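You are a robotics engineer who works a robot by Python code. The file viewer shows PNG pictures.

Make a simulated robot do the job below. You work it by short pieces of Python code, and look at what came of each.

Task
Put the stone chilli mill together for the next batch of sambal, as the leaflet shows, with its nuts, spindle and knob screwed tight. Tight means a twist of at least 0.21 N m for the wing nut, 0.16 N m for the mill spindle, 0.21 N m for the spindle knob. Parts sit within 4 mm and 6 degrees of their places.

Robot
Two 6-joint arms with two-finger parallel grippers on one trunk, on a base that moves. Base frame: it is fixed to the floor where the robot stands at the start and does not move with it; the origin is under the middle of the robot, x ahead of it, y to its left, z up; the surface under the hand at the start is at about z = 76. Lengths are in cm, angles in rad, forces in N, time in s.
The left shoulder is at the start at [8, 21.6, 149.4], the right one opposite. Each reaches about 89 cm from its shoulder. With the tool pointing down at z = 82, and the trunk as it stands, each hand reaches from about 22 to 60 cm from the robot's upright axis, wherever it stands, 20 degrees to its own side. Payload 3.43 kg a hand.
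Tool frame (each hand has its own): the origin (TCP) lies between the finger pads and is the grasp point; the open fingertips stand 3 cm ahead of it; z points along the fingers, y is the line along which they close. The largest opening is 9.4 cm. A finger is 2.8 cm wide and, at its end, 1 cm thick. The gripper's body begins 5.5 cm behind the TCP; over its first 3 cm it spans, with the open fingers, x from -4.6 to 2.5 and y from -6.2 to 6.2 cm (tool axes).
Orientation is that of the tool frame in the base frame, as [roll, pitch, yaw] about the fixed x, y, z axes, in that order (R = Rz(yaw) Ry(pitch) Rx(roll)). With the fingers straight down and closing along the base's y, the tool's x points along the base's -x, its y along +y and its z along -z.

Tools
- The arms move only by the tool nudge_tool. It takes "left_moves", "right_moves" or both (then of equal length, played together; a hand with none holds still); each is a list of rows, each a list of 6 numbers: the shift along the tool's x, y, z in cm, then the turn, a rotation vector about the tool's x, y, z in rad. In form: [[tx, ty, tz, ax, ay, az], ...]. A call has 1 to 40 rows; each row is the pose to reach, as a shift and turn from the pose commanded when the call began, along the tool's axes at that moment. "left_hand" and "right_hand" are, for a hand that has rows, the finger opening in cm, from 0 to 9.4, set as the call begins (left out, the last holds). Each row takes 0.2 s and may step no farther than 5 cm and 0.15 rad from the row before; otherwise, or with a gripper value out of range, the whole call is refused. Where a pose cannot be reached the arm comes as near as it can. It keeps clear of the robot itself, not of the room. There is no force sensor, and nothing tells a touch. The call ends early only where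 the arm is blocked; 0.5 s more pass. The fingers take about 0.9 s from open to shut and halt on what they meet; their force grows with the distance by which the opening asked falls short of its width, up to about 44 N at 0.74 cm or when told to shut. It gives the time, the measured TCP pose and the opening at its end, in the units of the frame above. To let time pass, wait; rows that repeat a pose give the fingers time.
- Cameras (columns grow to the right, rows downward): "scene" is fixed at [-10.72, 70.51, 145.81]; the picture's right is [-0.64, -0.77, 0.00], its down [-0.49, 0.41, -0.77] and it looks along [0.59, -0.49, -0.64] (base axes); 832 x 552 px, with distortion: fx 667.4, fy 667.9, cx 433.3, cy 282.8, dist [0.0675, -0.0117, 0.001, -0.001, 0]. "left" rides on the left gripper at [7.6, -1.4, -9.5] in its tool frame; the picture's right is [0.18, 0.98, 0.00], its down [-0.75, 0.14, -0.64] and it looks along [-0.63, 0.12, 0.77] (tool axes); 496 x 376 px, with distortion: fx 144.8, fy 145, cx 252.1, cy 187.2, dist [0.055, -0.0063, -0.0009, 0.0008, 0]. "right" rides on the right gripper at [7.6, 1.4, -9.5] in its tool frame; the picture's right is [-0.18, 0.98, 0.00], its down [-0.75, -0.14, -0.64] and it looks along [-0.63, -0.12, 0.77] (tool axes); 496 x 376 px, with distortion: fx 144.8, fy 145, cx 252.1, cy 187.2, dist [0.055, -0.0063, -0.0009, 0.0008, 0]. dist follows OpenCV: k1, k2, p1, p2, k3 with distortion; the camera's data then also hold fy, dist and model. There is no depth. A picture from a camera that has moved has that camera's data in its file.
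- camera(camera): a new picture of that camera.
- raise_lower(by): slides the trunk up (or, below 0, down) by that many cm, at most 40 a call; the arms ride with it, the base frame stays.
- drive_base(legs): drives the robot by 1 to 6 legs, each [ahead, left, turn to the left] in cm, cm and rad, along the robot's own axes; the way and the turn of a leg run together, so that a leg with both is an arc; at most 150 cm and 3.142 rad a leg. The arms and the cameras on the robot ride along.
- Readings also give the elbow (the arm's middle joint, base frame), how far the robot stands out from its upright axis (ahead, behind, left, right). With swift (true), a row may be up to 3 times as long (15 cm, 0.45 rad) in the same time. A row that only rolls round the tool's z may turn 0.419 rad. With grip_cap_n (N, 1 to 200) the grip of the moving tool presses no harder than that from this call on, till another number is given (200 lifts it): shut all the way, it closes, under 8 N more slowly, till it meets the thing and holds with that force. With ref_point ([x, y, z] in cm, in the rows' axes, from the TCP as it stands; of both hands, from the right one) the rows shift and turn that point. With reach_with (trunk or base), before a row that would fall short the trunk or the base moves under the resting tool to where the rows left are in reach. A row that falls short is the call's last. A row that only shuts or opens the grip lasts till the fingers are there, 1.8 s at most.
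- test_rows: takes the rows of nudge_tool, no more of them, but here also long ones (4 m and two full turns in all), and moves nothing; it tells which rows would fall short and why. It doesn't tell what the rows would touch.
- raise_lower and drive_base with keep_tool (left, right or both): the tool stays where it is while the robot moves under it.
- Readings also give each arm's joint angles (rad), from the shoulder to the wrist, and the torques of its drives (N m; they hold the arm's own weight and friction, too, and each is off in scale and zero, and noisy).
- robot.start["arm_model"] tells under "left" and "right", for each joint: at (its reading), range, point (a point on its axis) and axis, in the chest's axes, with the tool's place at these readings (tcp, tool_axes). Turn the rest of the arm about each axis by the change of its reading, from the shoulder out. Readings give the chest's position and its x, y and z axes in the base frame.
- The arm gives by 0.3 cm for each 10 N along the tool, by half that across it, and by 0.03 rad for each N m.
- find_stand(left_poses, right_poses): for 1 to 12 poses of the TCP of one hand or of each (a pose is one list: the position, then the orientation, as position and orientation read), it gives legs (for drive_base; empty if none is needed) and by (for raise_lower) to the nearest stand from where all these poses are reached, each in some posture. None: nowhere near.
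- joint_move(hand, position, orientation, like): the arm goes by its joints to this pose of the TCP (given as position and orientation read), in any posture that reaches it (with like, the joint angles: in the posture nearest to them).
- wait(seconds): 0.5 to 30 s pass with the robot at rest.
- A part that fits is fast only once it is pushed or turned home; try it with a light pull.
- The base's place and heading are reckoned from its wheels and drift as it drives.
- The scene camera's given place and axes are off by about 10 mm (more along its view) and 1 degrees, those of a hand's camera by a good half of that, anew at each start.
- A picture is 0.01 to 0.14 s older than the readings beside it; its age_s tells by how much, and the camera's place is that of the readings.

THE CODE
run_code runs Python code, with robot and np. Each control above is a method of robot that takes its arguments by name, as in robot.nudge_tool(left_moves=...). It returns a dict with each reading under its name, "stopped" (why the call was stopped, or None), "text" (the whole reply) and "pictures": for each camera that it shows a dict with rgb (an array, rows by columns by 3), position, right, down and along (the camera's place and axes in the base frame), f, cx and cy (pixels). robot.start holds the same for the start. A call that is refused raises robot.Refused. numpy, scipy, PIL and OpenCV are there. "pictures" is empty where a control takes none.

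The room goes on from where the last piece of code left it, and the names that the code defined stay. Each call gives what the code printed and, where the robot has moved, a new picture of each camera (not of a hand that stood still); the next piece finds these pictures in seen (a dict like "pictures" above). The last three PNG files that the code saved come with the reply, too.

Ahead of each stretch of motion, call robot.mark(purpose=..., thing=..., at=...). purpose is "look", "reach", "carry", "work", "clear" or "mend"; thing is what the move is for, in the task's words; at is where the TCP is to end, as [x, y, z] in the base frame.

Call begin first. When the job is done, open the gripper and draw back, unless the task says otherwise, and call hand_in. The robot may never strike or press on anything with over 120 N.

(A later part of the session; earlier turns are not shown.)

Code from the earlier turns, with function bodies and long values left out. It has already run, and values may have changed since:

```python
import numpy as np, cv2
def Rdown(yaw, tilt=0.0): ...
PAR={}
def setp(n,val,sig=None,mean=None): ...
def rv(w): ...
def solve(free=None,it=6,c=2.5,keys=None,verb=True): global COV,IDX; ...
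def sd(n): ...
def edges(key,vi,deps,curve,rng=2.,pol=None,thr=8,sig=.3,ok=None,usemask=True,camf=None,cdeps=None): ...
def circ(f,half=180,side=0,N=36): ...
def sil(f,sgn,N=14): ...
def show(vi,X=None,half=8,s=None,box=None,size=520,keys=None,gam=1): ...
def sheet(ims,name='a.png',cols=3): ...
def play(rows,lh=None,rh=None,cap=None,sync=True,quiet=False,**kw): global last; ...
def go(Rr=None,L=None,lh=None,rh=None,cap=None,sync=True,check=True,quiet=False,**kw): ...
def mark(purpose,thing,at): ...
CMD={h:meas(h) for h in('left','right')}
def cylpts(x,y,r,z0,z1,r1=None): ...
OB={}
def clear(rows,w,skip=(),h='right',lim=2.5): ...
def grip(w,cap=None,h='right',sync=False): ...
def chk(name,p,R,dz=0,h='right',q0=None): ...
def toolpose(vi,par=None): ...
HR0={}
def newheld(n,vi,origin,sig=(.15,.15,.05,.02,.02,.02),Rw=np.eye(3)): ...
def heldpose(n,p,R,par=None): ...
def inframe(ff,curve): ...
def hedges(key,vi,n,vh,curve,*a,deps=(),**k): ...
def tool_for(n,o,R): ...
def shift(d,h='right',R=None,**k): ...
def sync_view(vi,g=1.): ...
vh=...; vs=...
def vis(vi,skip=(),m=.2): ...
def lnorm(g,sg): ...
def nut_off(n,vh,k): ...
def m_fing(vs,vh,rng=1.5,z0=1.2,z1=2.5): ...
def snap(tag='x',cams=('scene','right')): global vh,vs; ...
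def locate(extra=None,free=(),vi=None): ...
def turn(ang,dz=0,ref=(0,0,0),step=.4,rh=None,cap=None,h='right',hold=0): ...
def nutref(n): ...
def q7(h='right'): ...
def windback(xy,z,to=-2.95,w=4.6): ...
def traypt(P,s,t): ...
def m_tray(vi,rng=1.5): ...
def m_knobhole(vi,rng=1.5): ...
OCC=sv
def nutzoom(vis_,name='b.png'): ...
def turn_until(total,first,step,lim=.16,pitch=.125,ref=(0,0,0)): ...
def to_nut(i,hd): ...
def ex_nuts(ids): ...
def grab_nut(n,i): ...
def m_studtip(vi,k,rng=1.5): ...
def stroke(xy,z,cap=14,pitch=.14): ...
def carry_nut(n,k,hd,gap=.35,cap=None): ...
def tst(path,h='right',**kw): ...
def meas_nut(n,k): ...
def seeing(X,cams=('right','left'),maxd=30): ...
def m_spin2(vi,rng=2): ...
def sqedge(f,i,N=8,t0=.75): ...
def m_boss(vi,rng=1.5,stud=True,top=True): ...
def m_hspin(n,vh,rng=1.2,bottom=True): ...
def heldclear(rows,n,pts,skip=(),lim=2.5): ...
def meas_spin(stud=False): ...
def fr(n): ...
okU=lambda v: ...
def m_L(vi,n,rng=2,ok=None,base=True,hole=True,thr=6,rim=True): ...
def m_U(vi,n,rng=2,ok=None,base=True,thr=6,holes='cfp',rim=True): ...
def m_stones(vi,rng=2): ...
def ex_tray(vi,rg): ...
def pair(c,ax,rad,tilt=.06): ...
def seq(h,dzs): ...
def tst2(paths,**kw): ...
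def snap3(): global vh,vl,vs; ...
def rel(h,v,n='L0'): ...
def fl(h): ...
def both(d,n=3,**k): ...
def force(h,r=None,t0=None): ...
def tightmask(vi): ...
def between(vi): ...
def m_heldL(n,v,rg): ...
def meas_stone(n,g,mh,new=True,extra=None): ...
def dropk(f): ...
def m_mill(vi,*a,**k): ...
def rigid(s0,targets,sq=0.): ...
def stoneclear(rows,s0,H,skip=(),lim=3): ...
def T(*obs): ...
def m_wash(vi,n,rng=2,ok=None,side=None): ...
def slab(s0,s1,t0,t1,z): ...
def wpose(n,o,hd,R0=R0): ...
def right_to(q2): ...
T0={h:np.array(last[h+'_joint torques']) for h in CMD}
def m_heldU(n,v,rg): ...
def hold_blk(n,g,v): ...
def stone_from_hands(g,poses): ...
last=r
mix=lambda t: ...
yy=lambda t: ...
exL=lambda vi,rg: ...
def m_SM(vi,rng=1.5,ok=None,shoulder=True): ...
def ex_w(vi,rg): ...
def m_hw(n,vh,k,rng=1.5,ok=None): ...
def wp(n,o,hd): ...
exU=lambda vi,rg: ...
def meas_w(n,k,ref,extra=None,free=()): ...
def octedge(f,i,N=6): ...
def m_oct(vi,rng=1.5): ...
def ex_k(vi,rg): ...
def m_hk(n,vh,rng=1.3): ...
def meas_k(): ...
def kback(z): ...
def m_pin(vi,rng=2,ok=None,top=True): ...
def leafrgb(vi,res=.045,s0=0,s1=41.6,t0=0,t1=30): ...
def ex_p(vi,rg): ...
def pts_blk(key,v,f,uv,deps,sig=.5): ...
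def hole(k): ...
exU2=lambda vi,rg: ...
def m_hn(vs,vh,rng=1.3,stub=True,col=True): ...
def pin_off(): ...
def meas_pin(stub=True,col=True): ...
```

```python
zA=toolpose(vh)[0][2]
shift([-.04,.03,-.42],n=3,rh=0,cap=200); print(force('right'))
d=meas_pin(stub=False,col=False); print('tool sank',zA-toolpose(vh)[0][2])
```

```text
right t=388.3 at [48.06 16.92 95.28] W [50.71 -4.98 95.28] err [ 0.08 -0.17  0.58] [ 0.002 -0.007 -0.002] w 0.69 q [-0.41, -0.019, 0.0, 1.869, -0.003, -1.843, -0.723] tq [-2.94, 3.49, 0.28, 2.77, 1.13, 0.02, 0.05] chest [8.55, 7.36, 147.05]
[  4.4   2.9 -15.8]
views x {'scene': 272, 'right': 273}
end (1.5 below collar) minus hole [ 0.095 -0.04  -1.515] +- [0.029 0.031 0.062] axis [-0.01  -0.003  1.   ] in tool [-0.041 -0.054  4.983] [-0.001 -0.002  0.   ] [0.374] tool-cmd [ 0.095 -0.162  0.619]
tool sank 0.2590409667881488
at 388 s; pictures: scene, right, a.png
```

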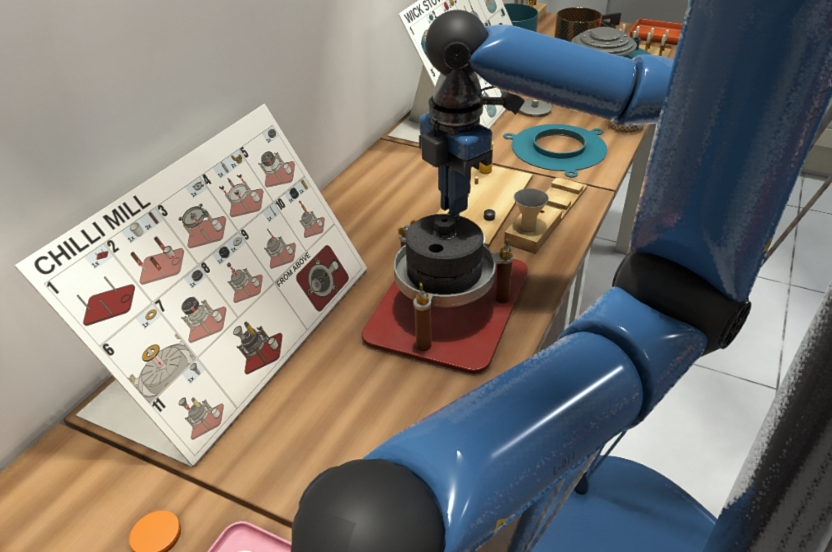

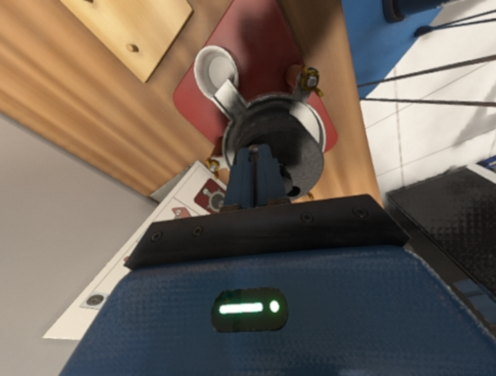

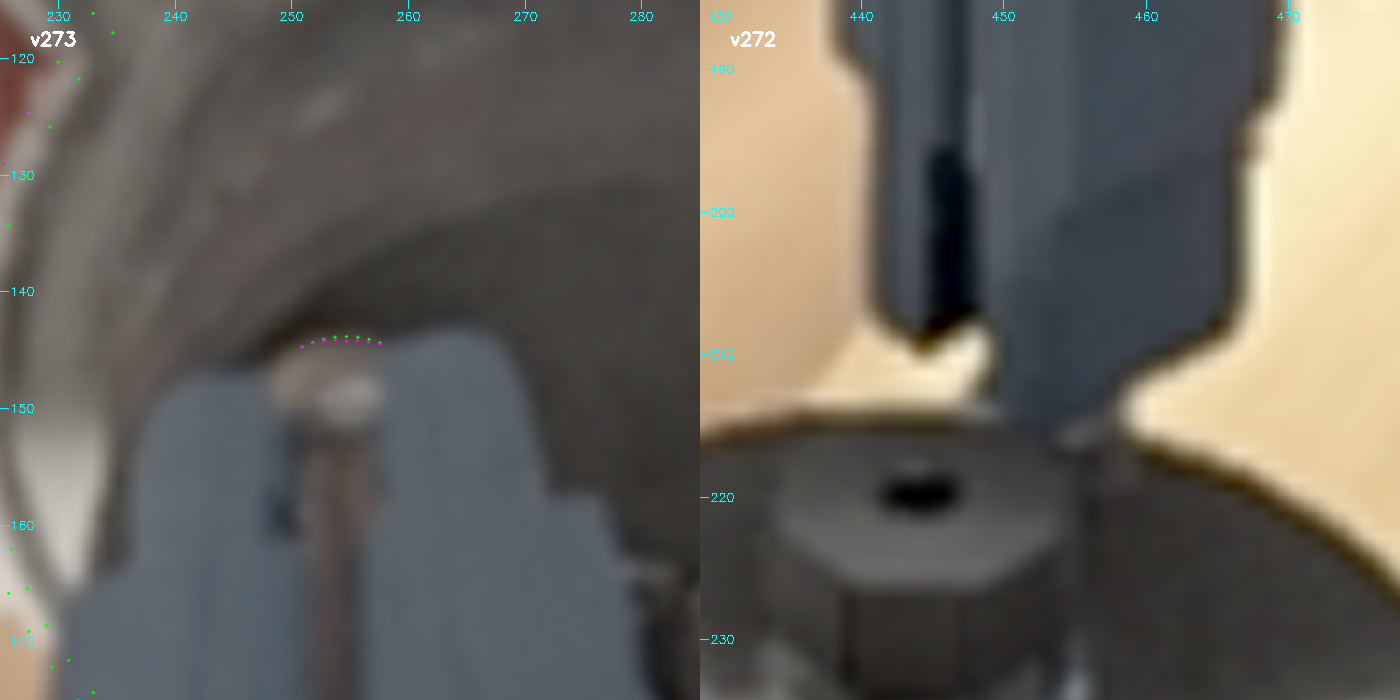

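```python
zA=toolpose(vh)[0][2]
shift([-.04,.03,-.35],n=2); print(force('right'))
d=meas_pin(stub=False,col=False); print('tool sank',zA-toolpose(vh)[0][2])
```

```text
right t=388.9 at [48.02 16.85 95.21] W [50.64 -5.02 95.21] err [ 0.08 -0.27  0.86] [ 0.001 -0.007 -0.002] w 0.69 q [-0.41, -0.017, 0.0, 1.862, -0.005, -1.841, -0.723] tq [-3.61, 3.07, 0.28, -0.04, 1.66, 0.64, 0.02] chest [8.53, 7.16, 147.07]
[  8.    2.6 -24.6]
views x {'scene': 274, 'right': 275}
end (1.5 below collar) minus hole [ 0.089 -0.039 -1.622] +- [0.028 0.03  0.062] axis [-0.011 -0.002  1.   ] in tool [-0.042 -0.056  4.971] [-0.001 -0.002  0.   ] [0.373] tool-cmd [ 0.121 -0.183  0.849]
tool sank 0.11956919174886593
at 389 s; pictures: scene, a.png
```

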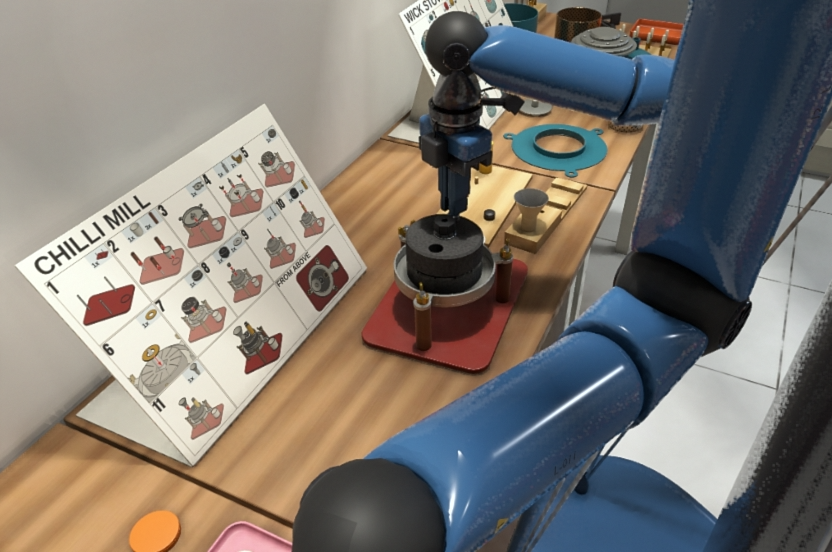

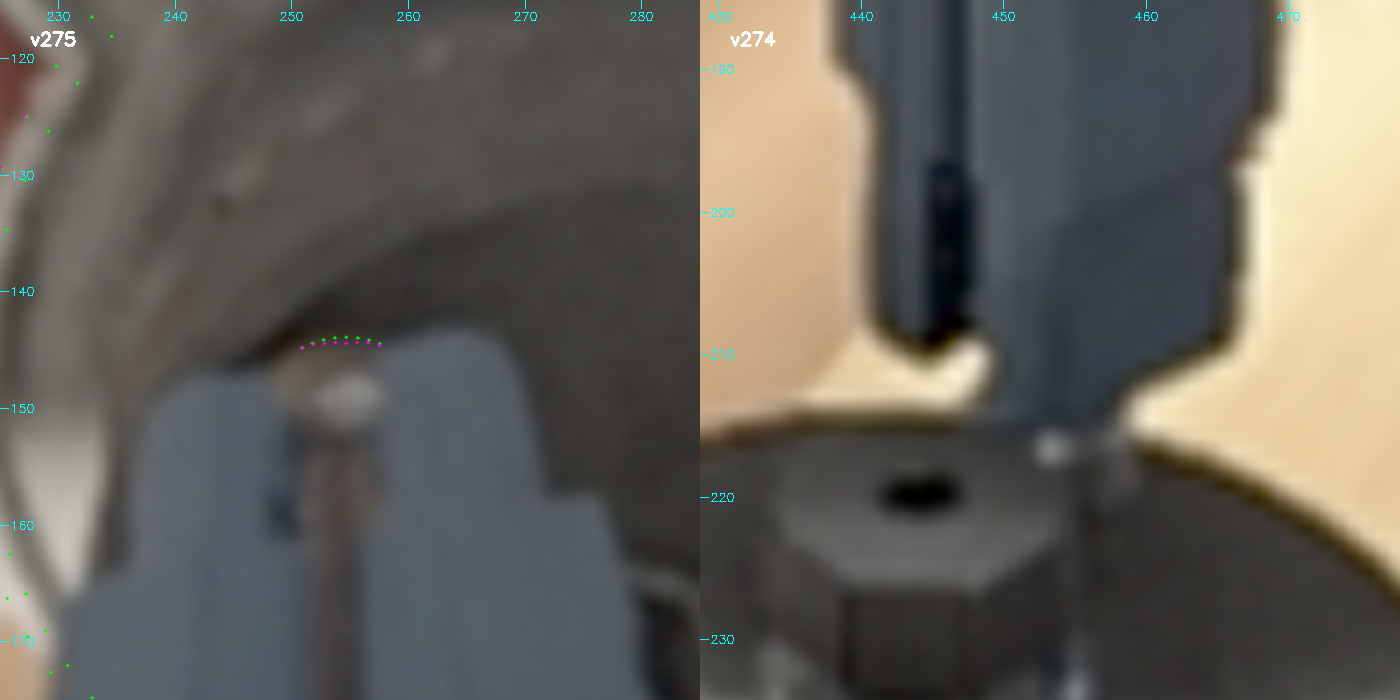

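```python
mark('clear','handle pin',CMD['right'][0]+[0,-3,.8])
shift([.08,-.12,.8],n=1); grip(2.3)
snap(); locate(exU2,free=['UM']); print(PAR['UM'],toolpose(vh)[0]-CMD['right'][0])
sync_view(vh,.6); HP_=hole('p')
OB['pinM']=np.vstack([cylpts(*HP_[:2],.4,91.4,98.4),cylpts(*HP_[:2],.83,90.35,91.4)])
Ry_=Rdown(np.radians(60),.24); QY=np.array([0,0,1.5])   # point of the grip's axis 3.1 above its bottom
gy=np.r_[PAR['YG'][:2],76.71+3.1]-Ry_@QY
p0,R0=CMD['right']
path=[(p0+[0,-3.5,.3],R0),(np.r_[(.3*p0+.7*gy)[:2],93],Rdown(np.radians(68),.15)),(gy+[0,0,8],Ry_),(gy+[0,0,4],Ry_),(gy,Ry_)]
rows=tst2({'right':path},v=[2,4.3,4,3,1.6],w=.14,blend=.7); c_=clear(rows['right'][:2],2.3,lim=2); c_=clear(rows['right'],4.2,lim=2.5)
for z in(99.6,): chk('place',np.r_[HP_[:2],z+3.1]-Ry_@QY,Ry_)
sheet([show(vh,box=(225,115,285,215),size=450,gam=.55),show(vs,hole('p')+[0,0,4],half=6,size=700,gam=.6)],'a.png',2)
```

```text
right t=389.5 at [48.04 16.9  95.26] W [50.68 -4.99 95.26] err [ 0.02 -0.1   0.11] [-0.002  0.002 -0.   ] w 0.69 q [-0.408, -0.017, 0.0, 1.866, -0.002, -1.848, -0.726] tq [-0.36, 6.39, 0.25, 6.63, 0.08, 0.07, -0.08] chest [8.65, 7.32, 147.09]
right t=390.3 at [47.89 17.14 95.25] W [50.65 -4.71 95.25] err [-0.13  0.14  0.1 ] [-0.002  0.002 -0.   ] w 2.29 q [-0.41, -0.017, 0.0, 1.862, 0.0, -1.845, -0.723] tq [-0.26, 6.1, 0.17, 8.31, 0.12, -0.28, -0.06] chest [8.63, 7.34, 147.1]
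views x {'scene': 276, 'right': 277}
[46.079 20.472 86.781 -0.004  0.006  0.52 ] [-0.018  0.055 -0.049]
sync [-0.02  0.05 -0.05] [-0.001 -0.002  0.   ]
16 every row is in reach
clearance {('uppM', 'tip'): (1.7, 0), ('knobM', 'tip'): (1.08, 0), ('pinM', 'tip'): (0.68, 0), ('pinM', 'finger'): (0.67, 0)}
clearance {('spindle', 'tip'): (2.28, 0), ('uppM', 'tip'): (1.7, 0), ('knobM', 'tip'): (1.1, 0), ('knobM', 'finger'): (2.21, 0), ('pinM', 'tip'): (1.43, 0), ('pinM', 'finger'): (1.62, 0), ('pinM', 'body'): (2.27, 0), ('yel', 'tip'): (0.71, 15), ('yel', 'finger'): (0.71, 15), ('peg', 'tip'): (2.27, 15)}
place 0 [-0.37 -0.09  0.    2.2   0.06 -1.88 -0.22] err 0.00 margin 0.12 j6 elbow [ 19. -18. 111.]
at 390 s; pictures: scene, right, a.png
```

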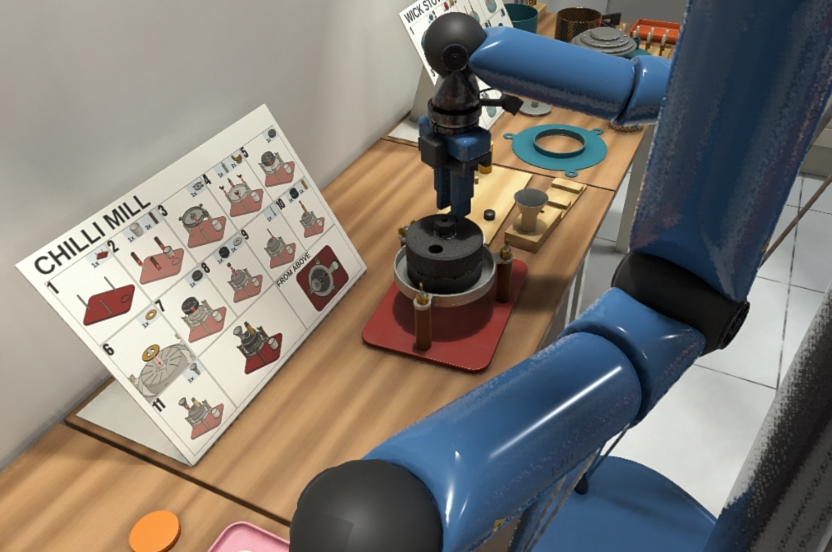

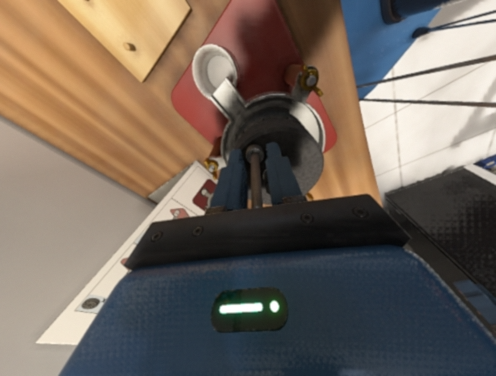

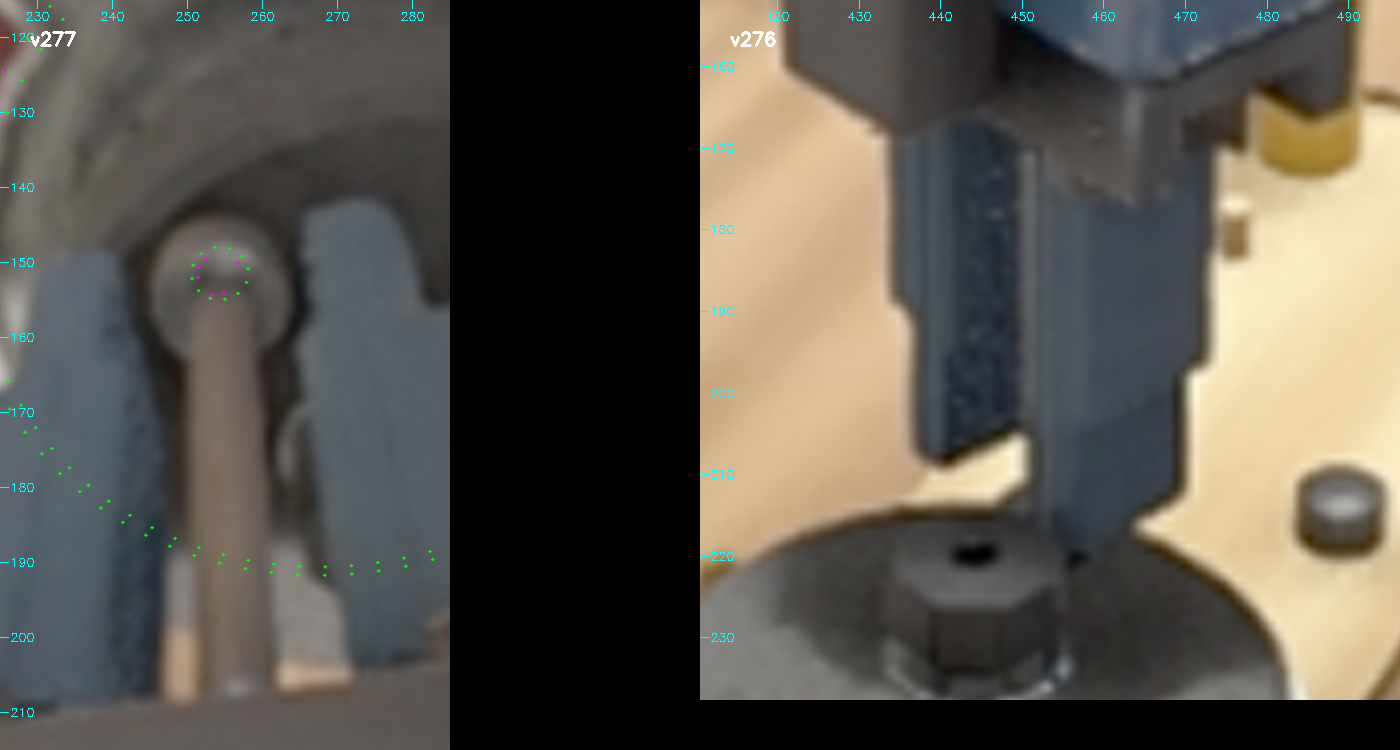

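```python
dropk(lambda k:k[0]=='e' and k[1]=='UMp' and k[2]>=269)
exU3=lambda vi,rg:m_U(vi,'UM',rg,ok=vis(vi,['uppM','lowM','pan']),base=False,holes='f')
OCC['pinM']=(*HP_[:2],.5,90.4,98.4); OCC['colM']=(*HP_[:2],.85,90.4,91.4)
mark('reach','yellow grip',gy)
r=play(rows,rh=4.2,sync=False)
snap(); locate(ex_tray); p,R=toolpose(vh); q=(np.r_[PAR['YG'][:2],76.71+3.1]-p)@R; print('in tool',q,'tool-cmd',p-CMD['right'][0],PAR['v%d'%vh],sd('v%d'%vh))
setp('PM',[*HP_[:2],0,0,98.35],[.15,.15,.01,.01,.4])
def pinfr(P): return np.r_[P['PM'][:2],90.35],rv(np.r_[P['PM'][2:4],0])
def m_PM(vi,rng=1.5,z0=1.5,z1=7.5,top=True,ok=None):
    for sg in(1,-1): edges('PMs%d'%sg,vi,['PM'],inframe(pinfr,sil(lambda P:(0,0,.395,z0,z1),sg,14)),rng,thr=4,ok=ok)
    if top: edges('PMt',vi,['PM'],inframe(pinfr,circ(lambda P:(0,0,P['PM'][4]-90.35,.345),60,180,8)),rng,thr=4,ok=ok)
for it in range(3): m_PM(vs,1.5); m_PM(277,1.5,top=False,z1=6.5); solve(['PM'],verb=False)
print(PAR['PM'],sd('PM'))
sheet([show(vh,box=(195,110,315,225),size=700,gam=.7),show(vs,HP_+[0,0,4],half=6,size=700,gam=.7)],'a.png',2)
```

```text
right t=393.9 at [ 71.07 -12.43  81.37] W [ 59.16 -41.3   81.37] err [ 0.02 -0.07  0.1 ] [ 0.002  0.001 -0.001] w 4.21 q [0.613, 0.319, 0.0, 0.967, 0.243, -1.213, -1.3] tq [-1.05, 10.2, 0.27, 7.62, 0.24, -0.28, 0.04] chest [8.64, 7.31, 147.11]
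views x {'scene': 278, 'right': 279}
in tool [-0.12   0.007  1.493] tool-cmd [-0.055 -0.108 -0.038] [ 0.001 -0.001 -0.     0.037 -0.082 -0.029] [0.    0.001 0.    0.014 0.008 0.018]
[48.099 17.085 -0.006 -0.005 98.243] [0.019 0.035 0.007 0.004 0.047]
at 394 s; pictures: scene, right, a.png
```

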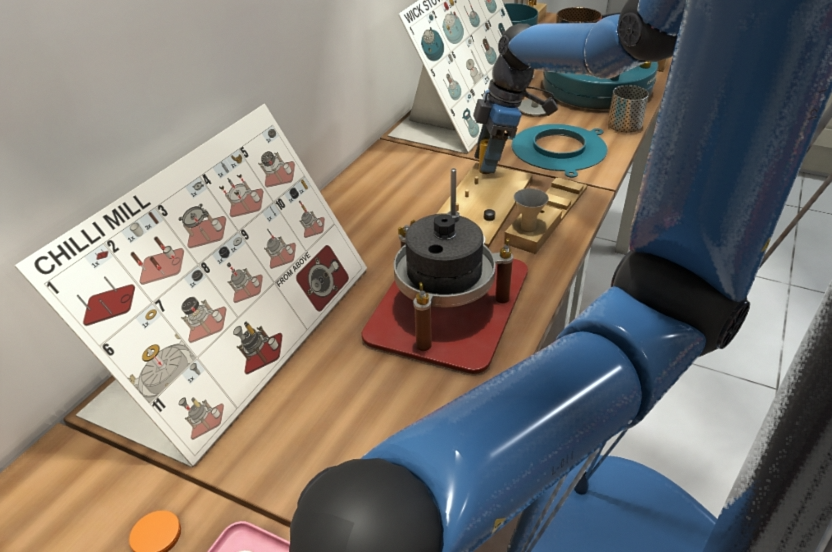

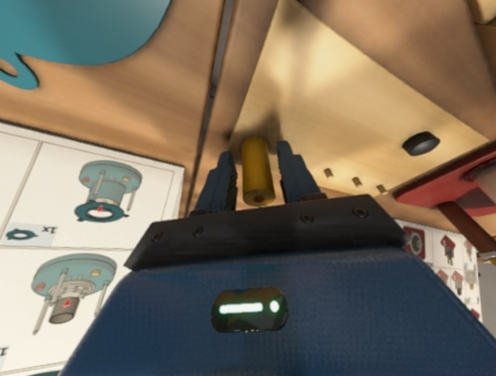

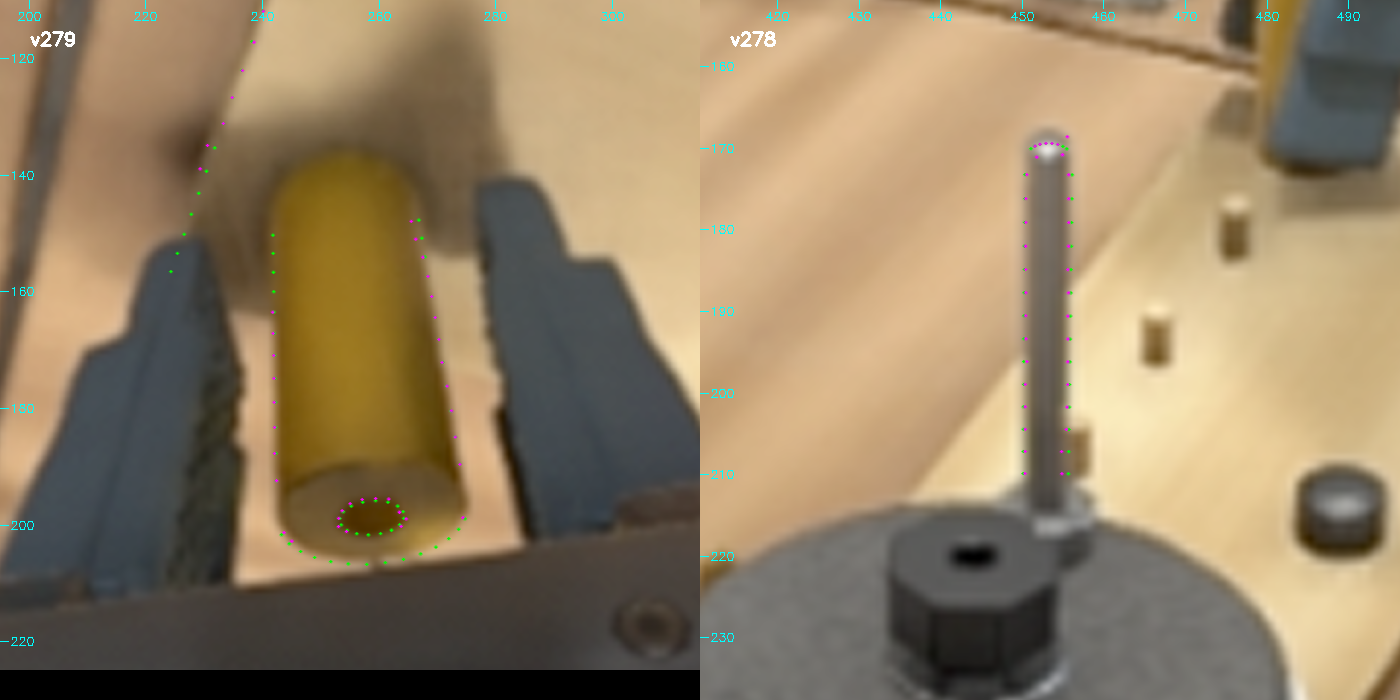

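```python
dropk(lambda k:k[0]=='e' and k[1]=='PMt'); setp('PM',[*HP_[:2],0,0,98.45],[.04,.04,.006,.006,.05]); solve(['PM'],verb=False); print(PAR['PM'],pinfr(PAR)[0]+pinfr(PAR)[1]@[0,0,8.1])
sync_view(vh,.6); grip(0,cap=28)
snap(); OB.pop('yel'); OCC.pop('yel'); locate(ex_tray)
p,R=toolpose(vh); q=(np.r_[PAR['YG'][:2],76.71]-p)@R; print(q)
HYH=PAR['YG'][2]-76.71
newheld('HY',vh,p+R@[q[0],-.02,q[2]],(.08,.08,.05,.015,.015,.03))
def m_hy(vh,rng=1.3):
    r_=PAR['YG'][3]
    hedges('b',vh,'HY',vh,circ(lambda P:(0,0,0,r_),60,0,12),rng,thr=3,usemask=False)
    hedges('h',vh,'HY',vh,circ(lambda P:(0,0,HYH,PAR['YG'][4]),N=16),rng,thr=4,usemask=False,pol=(1,1,.3))
    hedges('t',vh,'HY',vh,circ(lambda P:(0,0,HYH,r_),35,0,8),rng,thr=3,usemask=False)
    for sg in(1,-1): hedges('s%d'%sg,vh,'HY',vh,sil(lambda P:(0,0,r_,.05,.8),sg,4),rng,thr=3,usemask=False)
for it in range(3): m_hy(vh); solve(['HY'],verb=False)
print(HR0['HY']@PAR['HY'][:3],PAR['HY'][3:]); im0=show(vh,box=(215,120,295,215),size=600,gam=.7)
sync_view(vh,.4)
p0,R0=CMD['right']; o0,A0=heldpose('HY',p0,R0); PT=pinfr(PAR)[0]+pinfr(PAR)[1]@[0,0,8.1]
def wy(n,o,hd=60): R=Rdown(np.radians(hd),.24); return (tool_for(n,o,R),R)
path=[wy('HY',o0+[0,0,2.4]),wy('HY',o0+[-.7,.9,6.5]),wy('HY',np.r_[(.3*o0[:2]+.7*PT[:2]),99]),wy('HY',np.r_[PT[:2]+[.2,-.25],99.7]),wy('HY',PT+[0,0,.45])]
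rows=tst2({'right':path},v=[1.2,3,4.3,3.5,.6],w=.14,blend=.7)
c_=clear(rows['right'],2.5,lim=2); heldclear(rows['right'],'HY',np.vstack([cylpts(0,0,r_,0,.2) for r_ in(.43,.85,1.26)]))
sheet([im0],'a.png')
```

```text
[48.09  17.071 -0.006 -0.004 98.45 ] [48.061 17.122 98.45 ]
sync [-0.06 -0.11 -0.04] [ 0.003 -0.003 -0.   ]
right t=395.3 at [ 71.08 -12.35  81.32] W [ 59.2  -41.23  81.32] err [0.07 0.08 0.08] [ 0.     0.002 -0.001] w 2.79 q [0.611, 0.321, 0.0, 0.963, 0.243, -1.211, -1.3] tq [-0.86, 10.59, 0.12, 6.86, 0.38, -0.07, -0.07] chest [8.63, 7.3, 147.11]
views x {'scene': 280, 'right': 281}
[ 0.637 -0.006  4.443]
[ 0.617 -0.076  4.43 ] [ 0.009 -0.022  0.001]
sync [-0.02 -0.01 -0.07] [ 0.001  0.    -0.   ]
17 every row is in reach
clearance {}
held clearance {'pinM': (0.5, 16)}
at 395 s; pictures: scene, right, a.png
```

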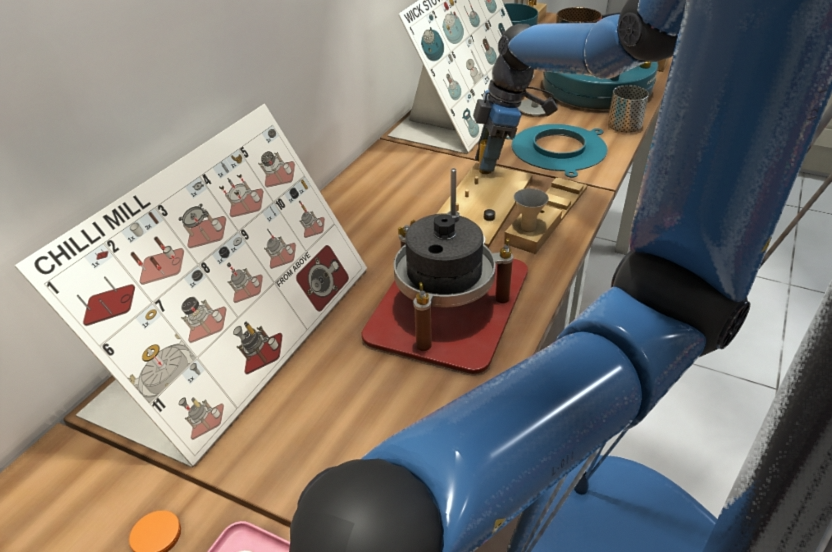

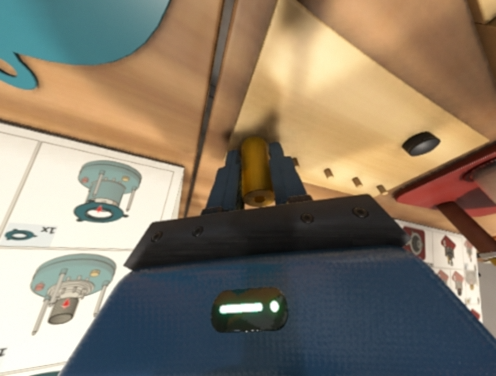

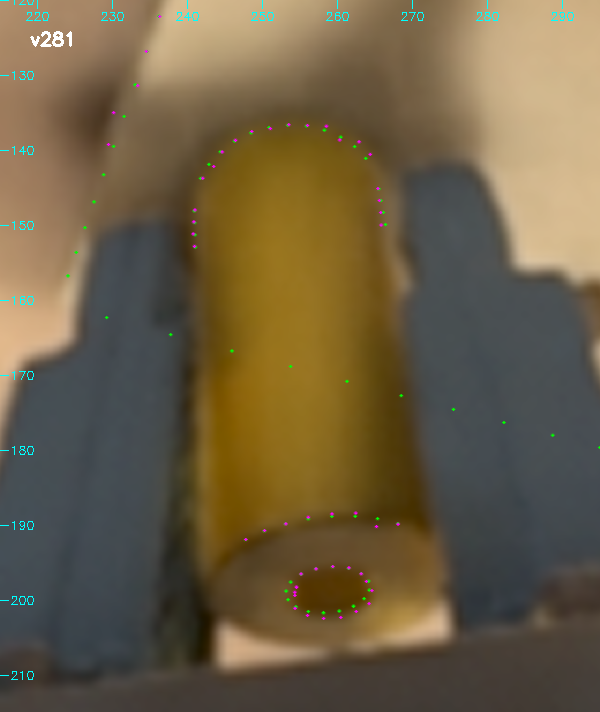

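```python
mark('carry','yellow grip',wy('HY',np.r_[PT[:2],91.4])[0])
r=play(rows,sync=False)
def fresh(n,sig):
    dropk(lambda k:k[0]=='e' and k[1].startswith(n)); setp(n,PAR[n].copy(),sig)
fresh('HY',(.08,.08,.04,.02,.02,.03))
def meas_y(ref,pin=True):
    snap(); o_=heldpose('HY',*toolpose(vh))[0]; OCC['held']=(o_[0],o_[1],1.45,o_[2],o_[2]+6.2)
    def ex(vi,rg):
        exU3(vi,rg)
        if pin: m_PM(vi,min(rg,1.5),top=False,ok=vis(vi,['pinM','colM']))
    locate(ex,free=['UM']); OCC.pop('held')
    for it in range(3): m_hy(vh); solve(['HY','v%d'%vh,'PM'],verb=False)
    o_,A=heldpose('HY',*toolpose(vh)); PT=pinfr(PAR)[0]+pinfr(PAR)[1]@[0,0,ref-90.35]; d=o_-PT
    print('bottom minus pin',d,'axis',A[:,2],'pin',PAR['PM'],'tool-cmd',toolpose(vh)[0]-CMD['right'][0],HR0['HY']@PAR['HY'][:3],'yaw',PAR['UM'][5],'sd',sd('v%d'%vh)[3:])
    sheet([show(vh,box=(190,60,320,215),size=600,gam=.6),show(vs,np.r_[PT[:2],ref],half=5,size=700,gam=.7)],'a.png',2); return d
d=meas_y(98.45)
```

```text
right t=399.2 at [ 47.79  16.86 103.52] W [ 50.44  -4.92 103.52] err [0.02 0.09 0.17] [ 0.002  0.001 -0.001] w 2.79 q [-0.377, -0.094, 0.0, 2.194, 0.059, -1.866, -0.209] tq [-0.83, 5.18, 0.23, 7.94, 0.1, 0.25, -0.01] chest [8.64, 7.31, 147.11]
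views x {'scene': 282, 'right': 283}
bottom minus pin [-0.086  0.052  0.475] axis [-0.023 -0.005  1.   ] pin [48.092 17.059 -0.005 -0.003 98.45 ] tool-cmd [-0.04   0.04   0.006] [ 0.646 -0.041  4.403] yaw 0.5201594049464786 sd [0.025 0.026 0.027]
at 399 s; pictures: scene, right, a.png
```

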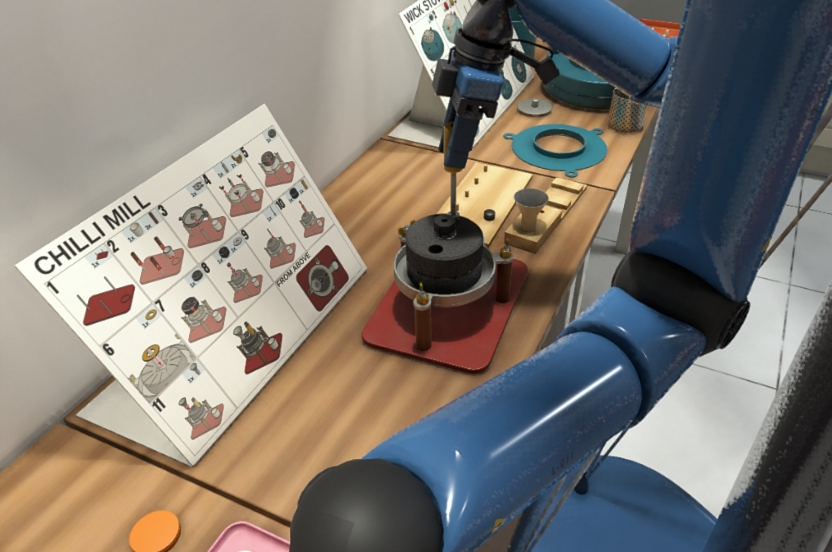

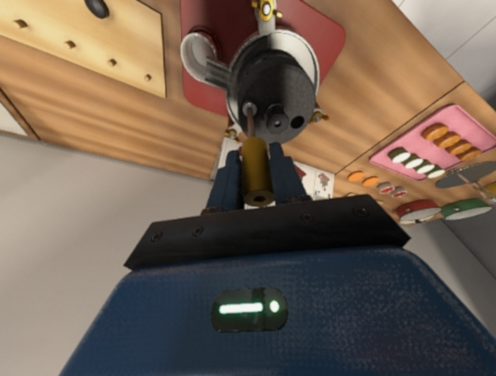

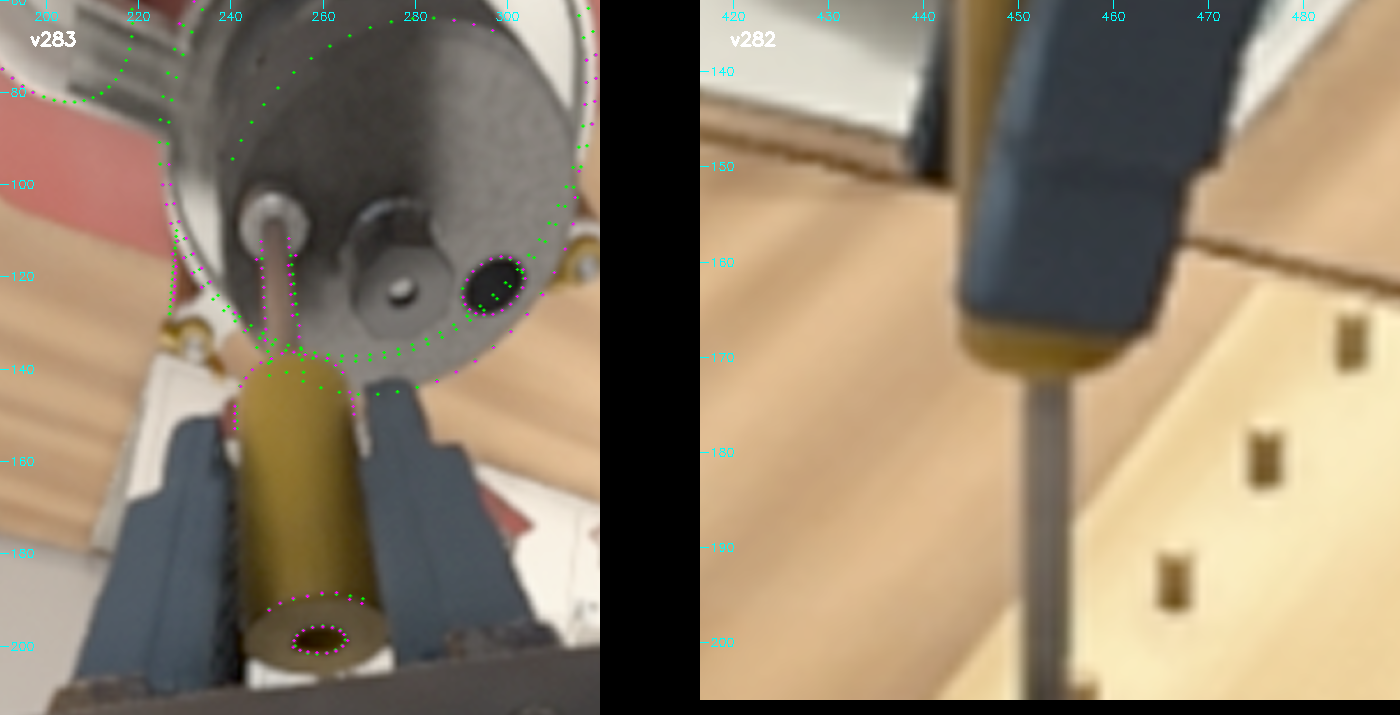

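```python
sync_view(vh,.7); p0,R0=CMD['right']; o_,A=heldpose('HY',*toolpose(vh)); Q=rv(.75*np.cross(A[:,2],pinfr(PAR)[1][:,2]))
oc=heldpose('HY',p0,R0)[0]; R1=Q@R0; p1=oc+Q@(p0-oc)+[.075,-.045,0]
T0['right']=np.array(last['right_joint torques'])
mark('work','yellow grip',p1-[0,0,7.4])
r=go([(p1+[0,0,-.25],R1),(p1+[0,0,-1.05],R1)],v=[.2,.35],ease=.5,blend=.5,sync=False); print(force('right'))
d=meas_y(98.45)
```

```text
sync [-0.04  0.04  0.01] [ 0.001 -0.002 -0.001]
right t=400.5 at [ 47.9   16.91 102.43] W [ 50.56  -4.92 102.43] err [0.02 0.13 0.12] [ 0.004 -0.    -0.003] w 2.79 q [-0.37, -0.094, 0.0, 2.162, 0.068, -1.848, -0.213] tq [-1.27, 5.09, 0.29, 8.21, 0.05, 0.19, 0.04] chest [8.65, 7.31, 147.11]
[-0.4  0.1  0.6]
views x {'scene': 284, 'right': 285}
bottom minus pin [-0.012  0.036 -0.517] axis [-0.005  0.005  1.   ] pin [48.091 17.057 -0.004 -0.003 98.45 ] tool-cmd [0.012 0.055 0.054] [ 0.673 -0.039  4.391] yaw 0.5206686822158613 sd [0.025 0.025 0.026]
at 401 s; pictures: scene, right, a.png
```

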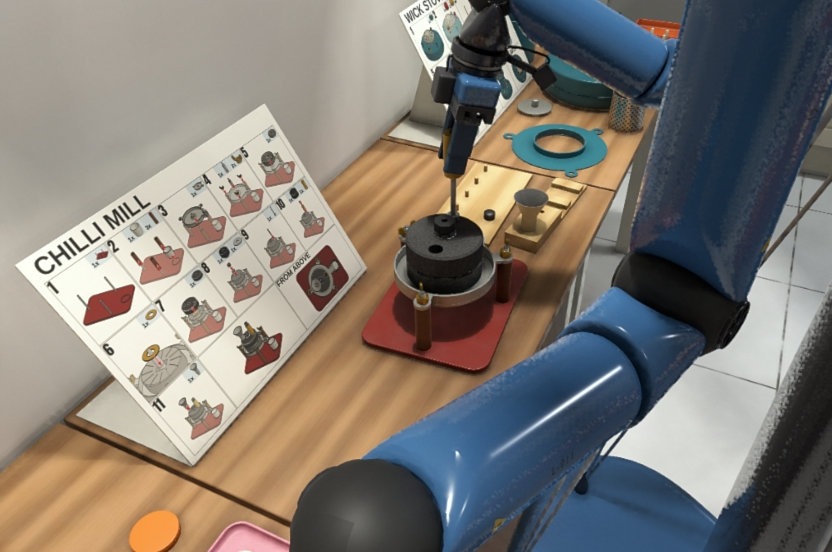

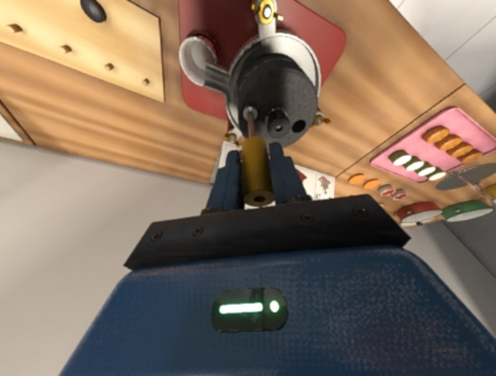

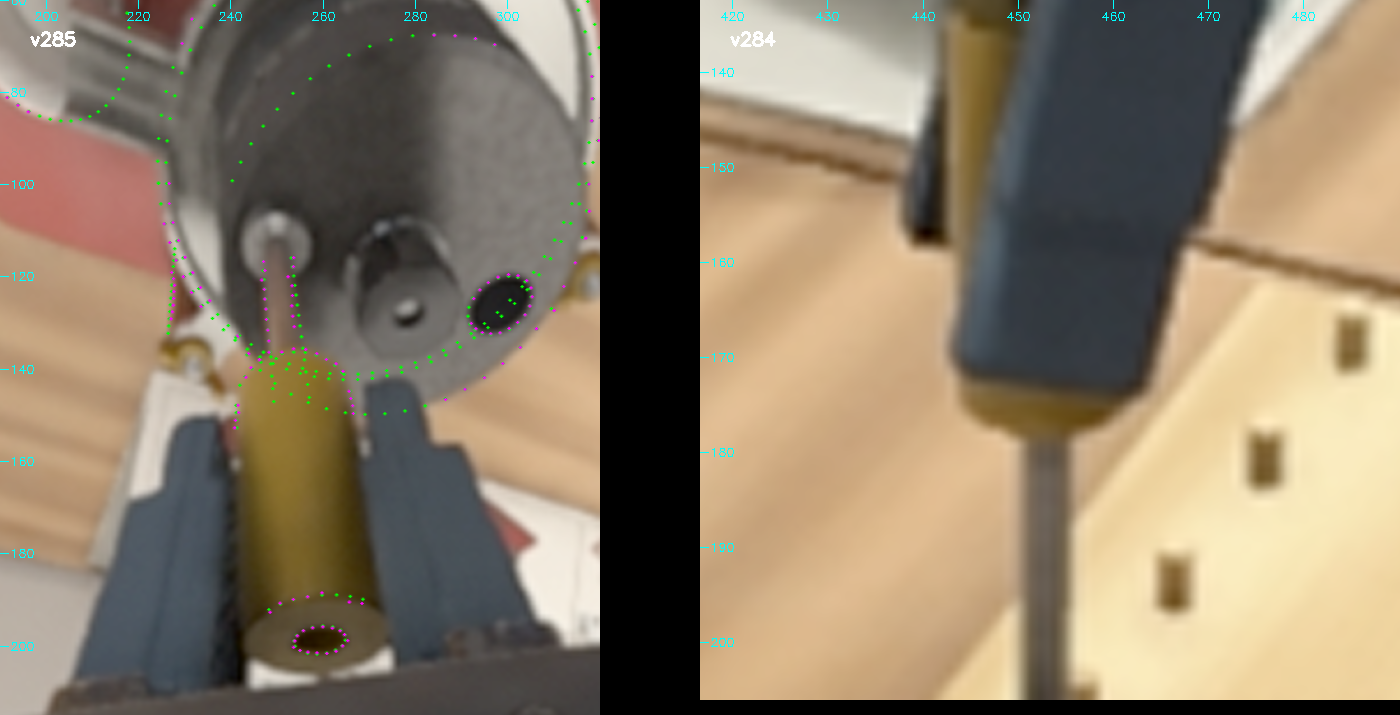

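```python
p0,R0=CMD['right']; dz=91.4-(98.45+d[2]); print(dz); clear([(p0+[0,0,dz],R0)],4.2,lim=2,skip=['pinM'])
r=go([(p0+[.03,-.06,dz-.05],R0)],v=.9,ease=1.5,sync=False,rh=0,cap=12); print(force('right'))
fresh('HY',(.08,.08,.04,.02,.02,.03)); d=meas_y(91.4,pin=False)
```

```text
-6.533231517938006
clearance {('spindle', 'tip'): (1.14, 0), ('knobM', 'tip'): (0.39, 0)}
right t=402.6 at [47.86 16.71 96.01] W [50.44 -5.08 96.01] err [-0.05 -0.01  0.28] [ 0.004 -0.    -0.003] w 2.8 q [-0.365, -0.147, 0.0, 2.0, 0.066, -1.635, -0.232] tq [-1.24, 4.2, 0.26, 8.31, 0.07, -0.13, 0.03] chest [8.63, 7.3, 147.11]
[-2.   0.5  1.5]
views x {'scene': 286, 'right': 287}
bottom minus pin [-0.001 -0.151  0.077] axis [0.01  0.002 1.   ] pin [48.091 17.057 -0.004 -0.003 98.45 ] tool-cmd [ 0.049 -0.072  0.163] [ 0.719 -0.029  4.363] yaw 0.5210883379407524 sd [0.023 0.023 0.018]
at 403 s; pictures: scene, right, a.png
```

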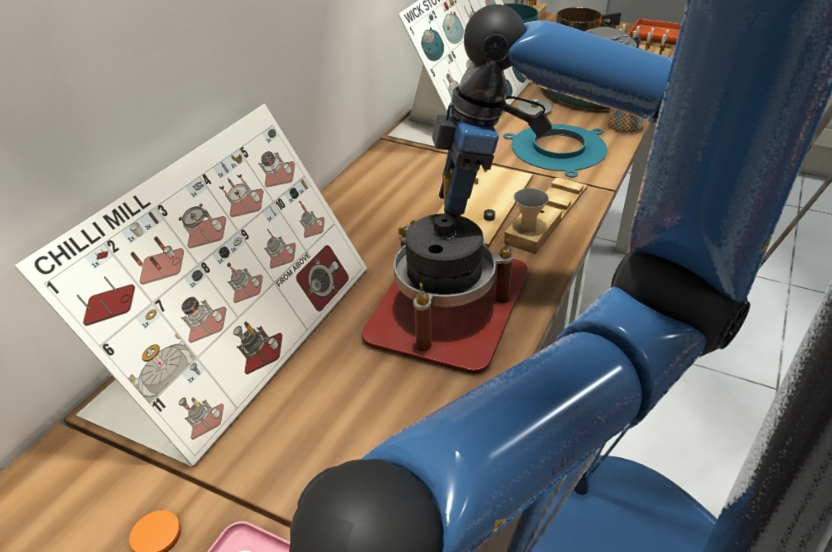

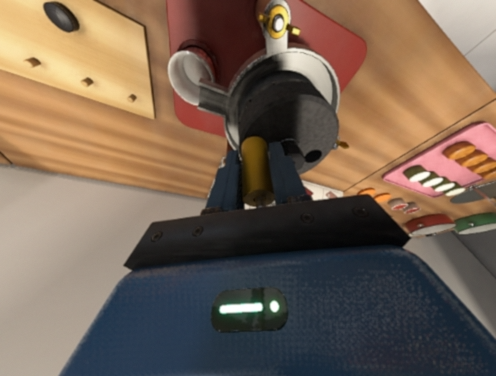

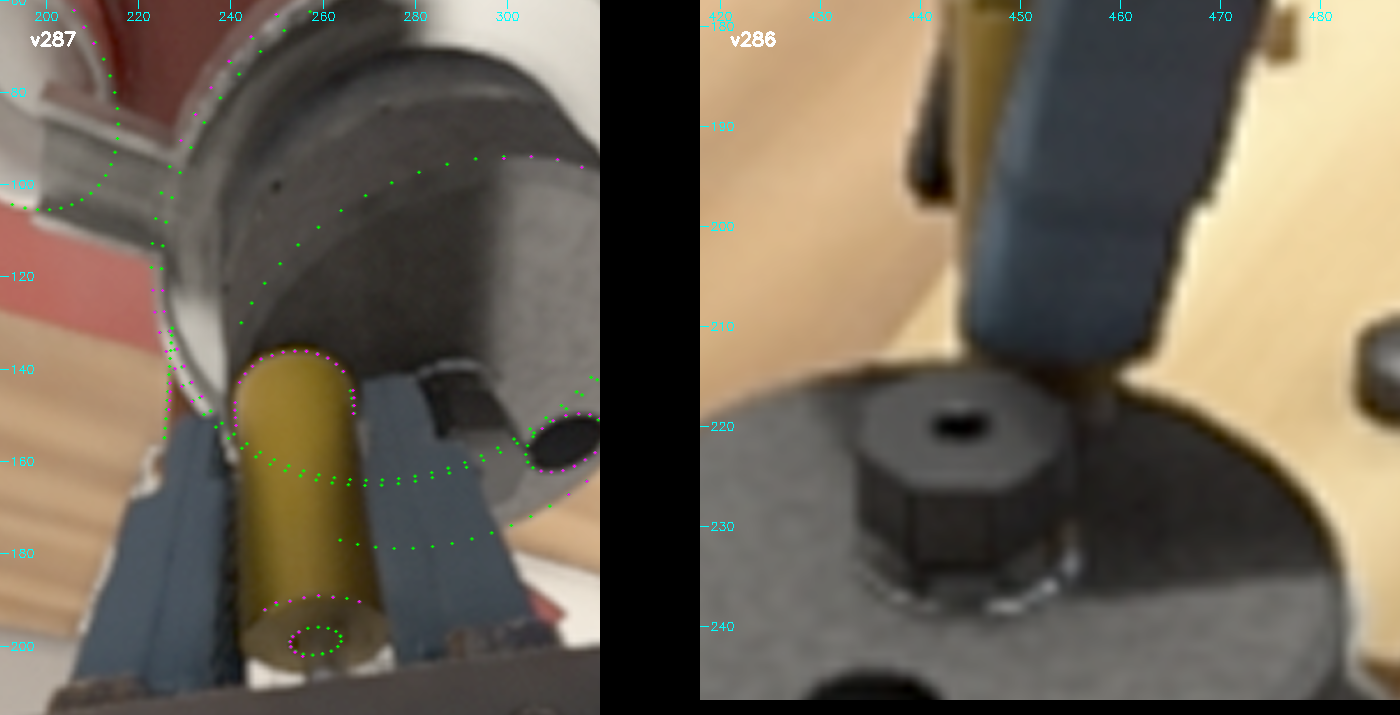

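```python
sync_view(vh,.6); mark('clear','yellow grip',CMD['right'][0]+[-1.7,-3,.6]); grip(3.9,cap=200)
OB['yelM']=cylpts(*PAR['PM'][:2],1.42,91.4,97.65); OCC['yelM']=(*PAR['PM'][:2],1.42,91.4,97.65)
setp('cap',[59.0,-1.27,1.1,77.8,1.05],[.5,.5,.3,.5,.3])   # x,y,r,z of the top rim, r at the base
def m_cap(vi,rng=2,ok=None):
    edges('cap_b',vi,['cap'],circ(lambda P:(*P['cap'][:2],76.74,P['cap'][4]),60,0,12),rng,thr=5,pol=(1,1,1),ok=ok)
    edges('cap_t',vi,['cap'],circ(lambda P:P['cap'][[0,1,3,2]],85,180,14),rng,thr=5,pol=(1,1,1),ok=ok)
CV=[21,23,33,35,45,47,163,231,235,245,247,263,279,230]
for it in range(5):
    for v in CV: m_cap(v,3.5 if it<3 else 1.8)
    solve(['cap'],verb=False)
print(PAR['cap'],sd('cap'))
sheet([show(v,[59,-1.27,77.4],half=2.4,size=380,keys=['cap_'],gam=.55) for v in (21,33,163,231,245,247,263,279,287,230)],'a.png',5)
```

```text
sync [ 0.05 -0.07  0.16] [ 0.003  0.001 -0.   ]
right t=403.3 at [47.87 16.73 95.97] W [50.46 -5.07 95.97] err [-0.07  0.05  0.15] [-0.006  0.006 -0.002] w 3.9 q [-0.367, -0.141, 0.0, 1.997, 0.065, -1.644, -0.23] tq [-0.69, 5.21, 0.25, 8.16, 0.16, 0.06, -0.02] chest [8.64, 7.31, 147.11]
[58.929 -1.298  1.028 77.814  1.043] [0.003 0.003 0.005 0.011 0.003]
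at 403 s; pictures: scene, right, a.png
```

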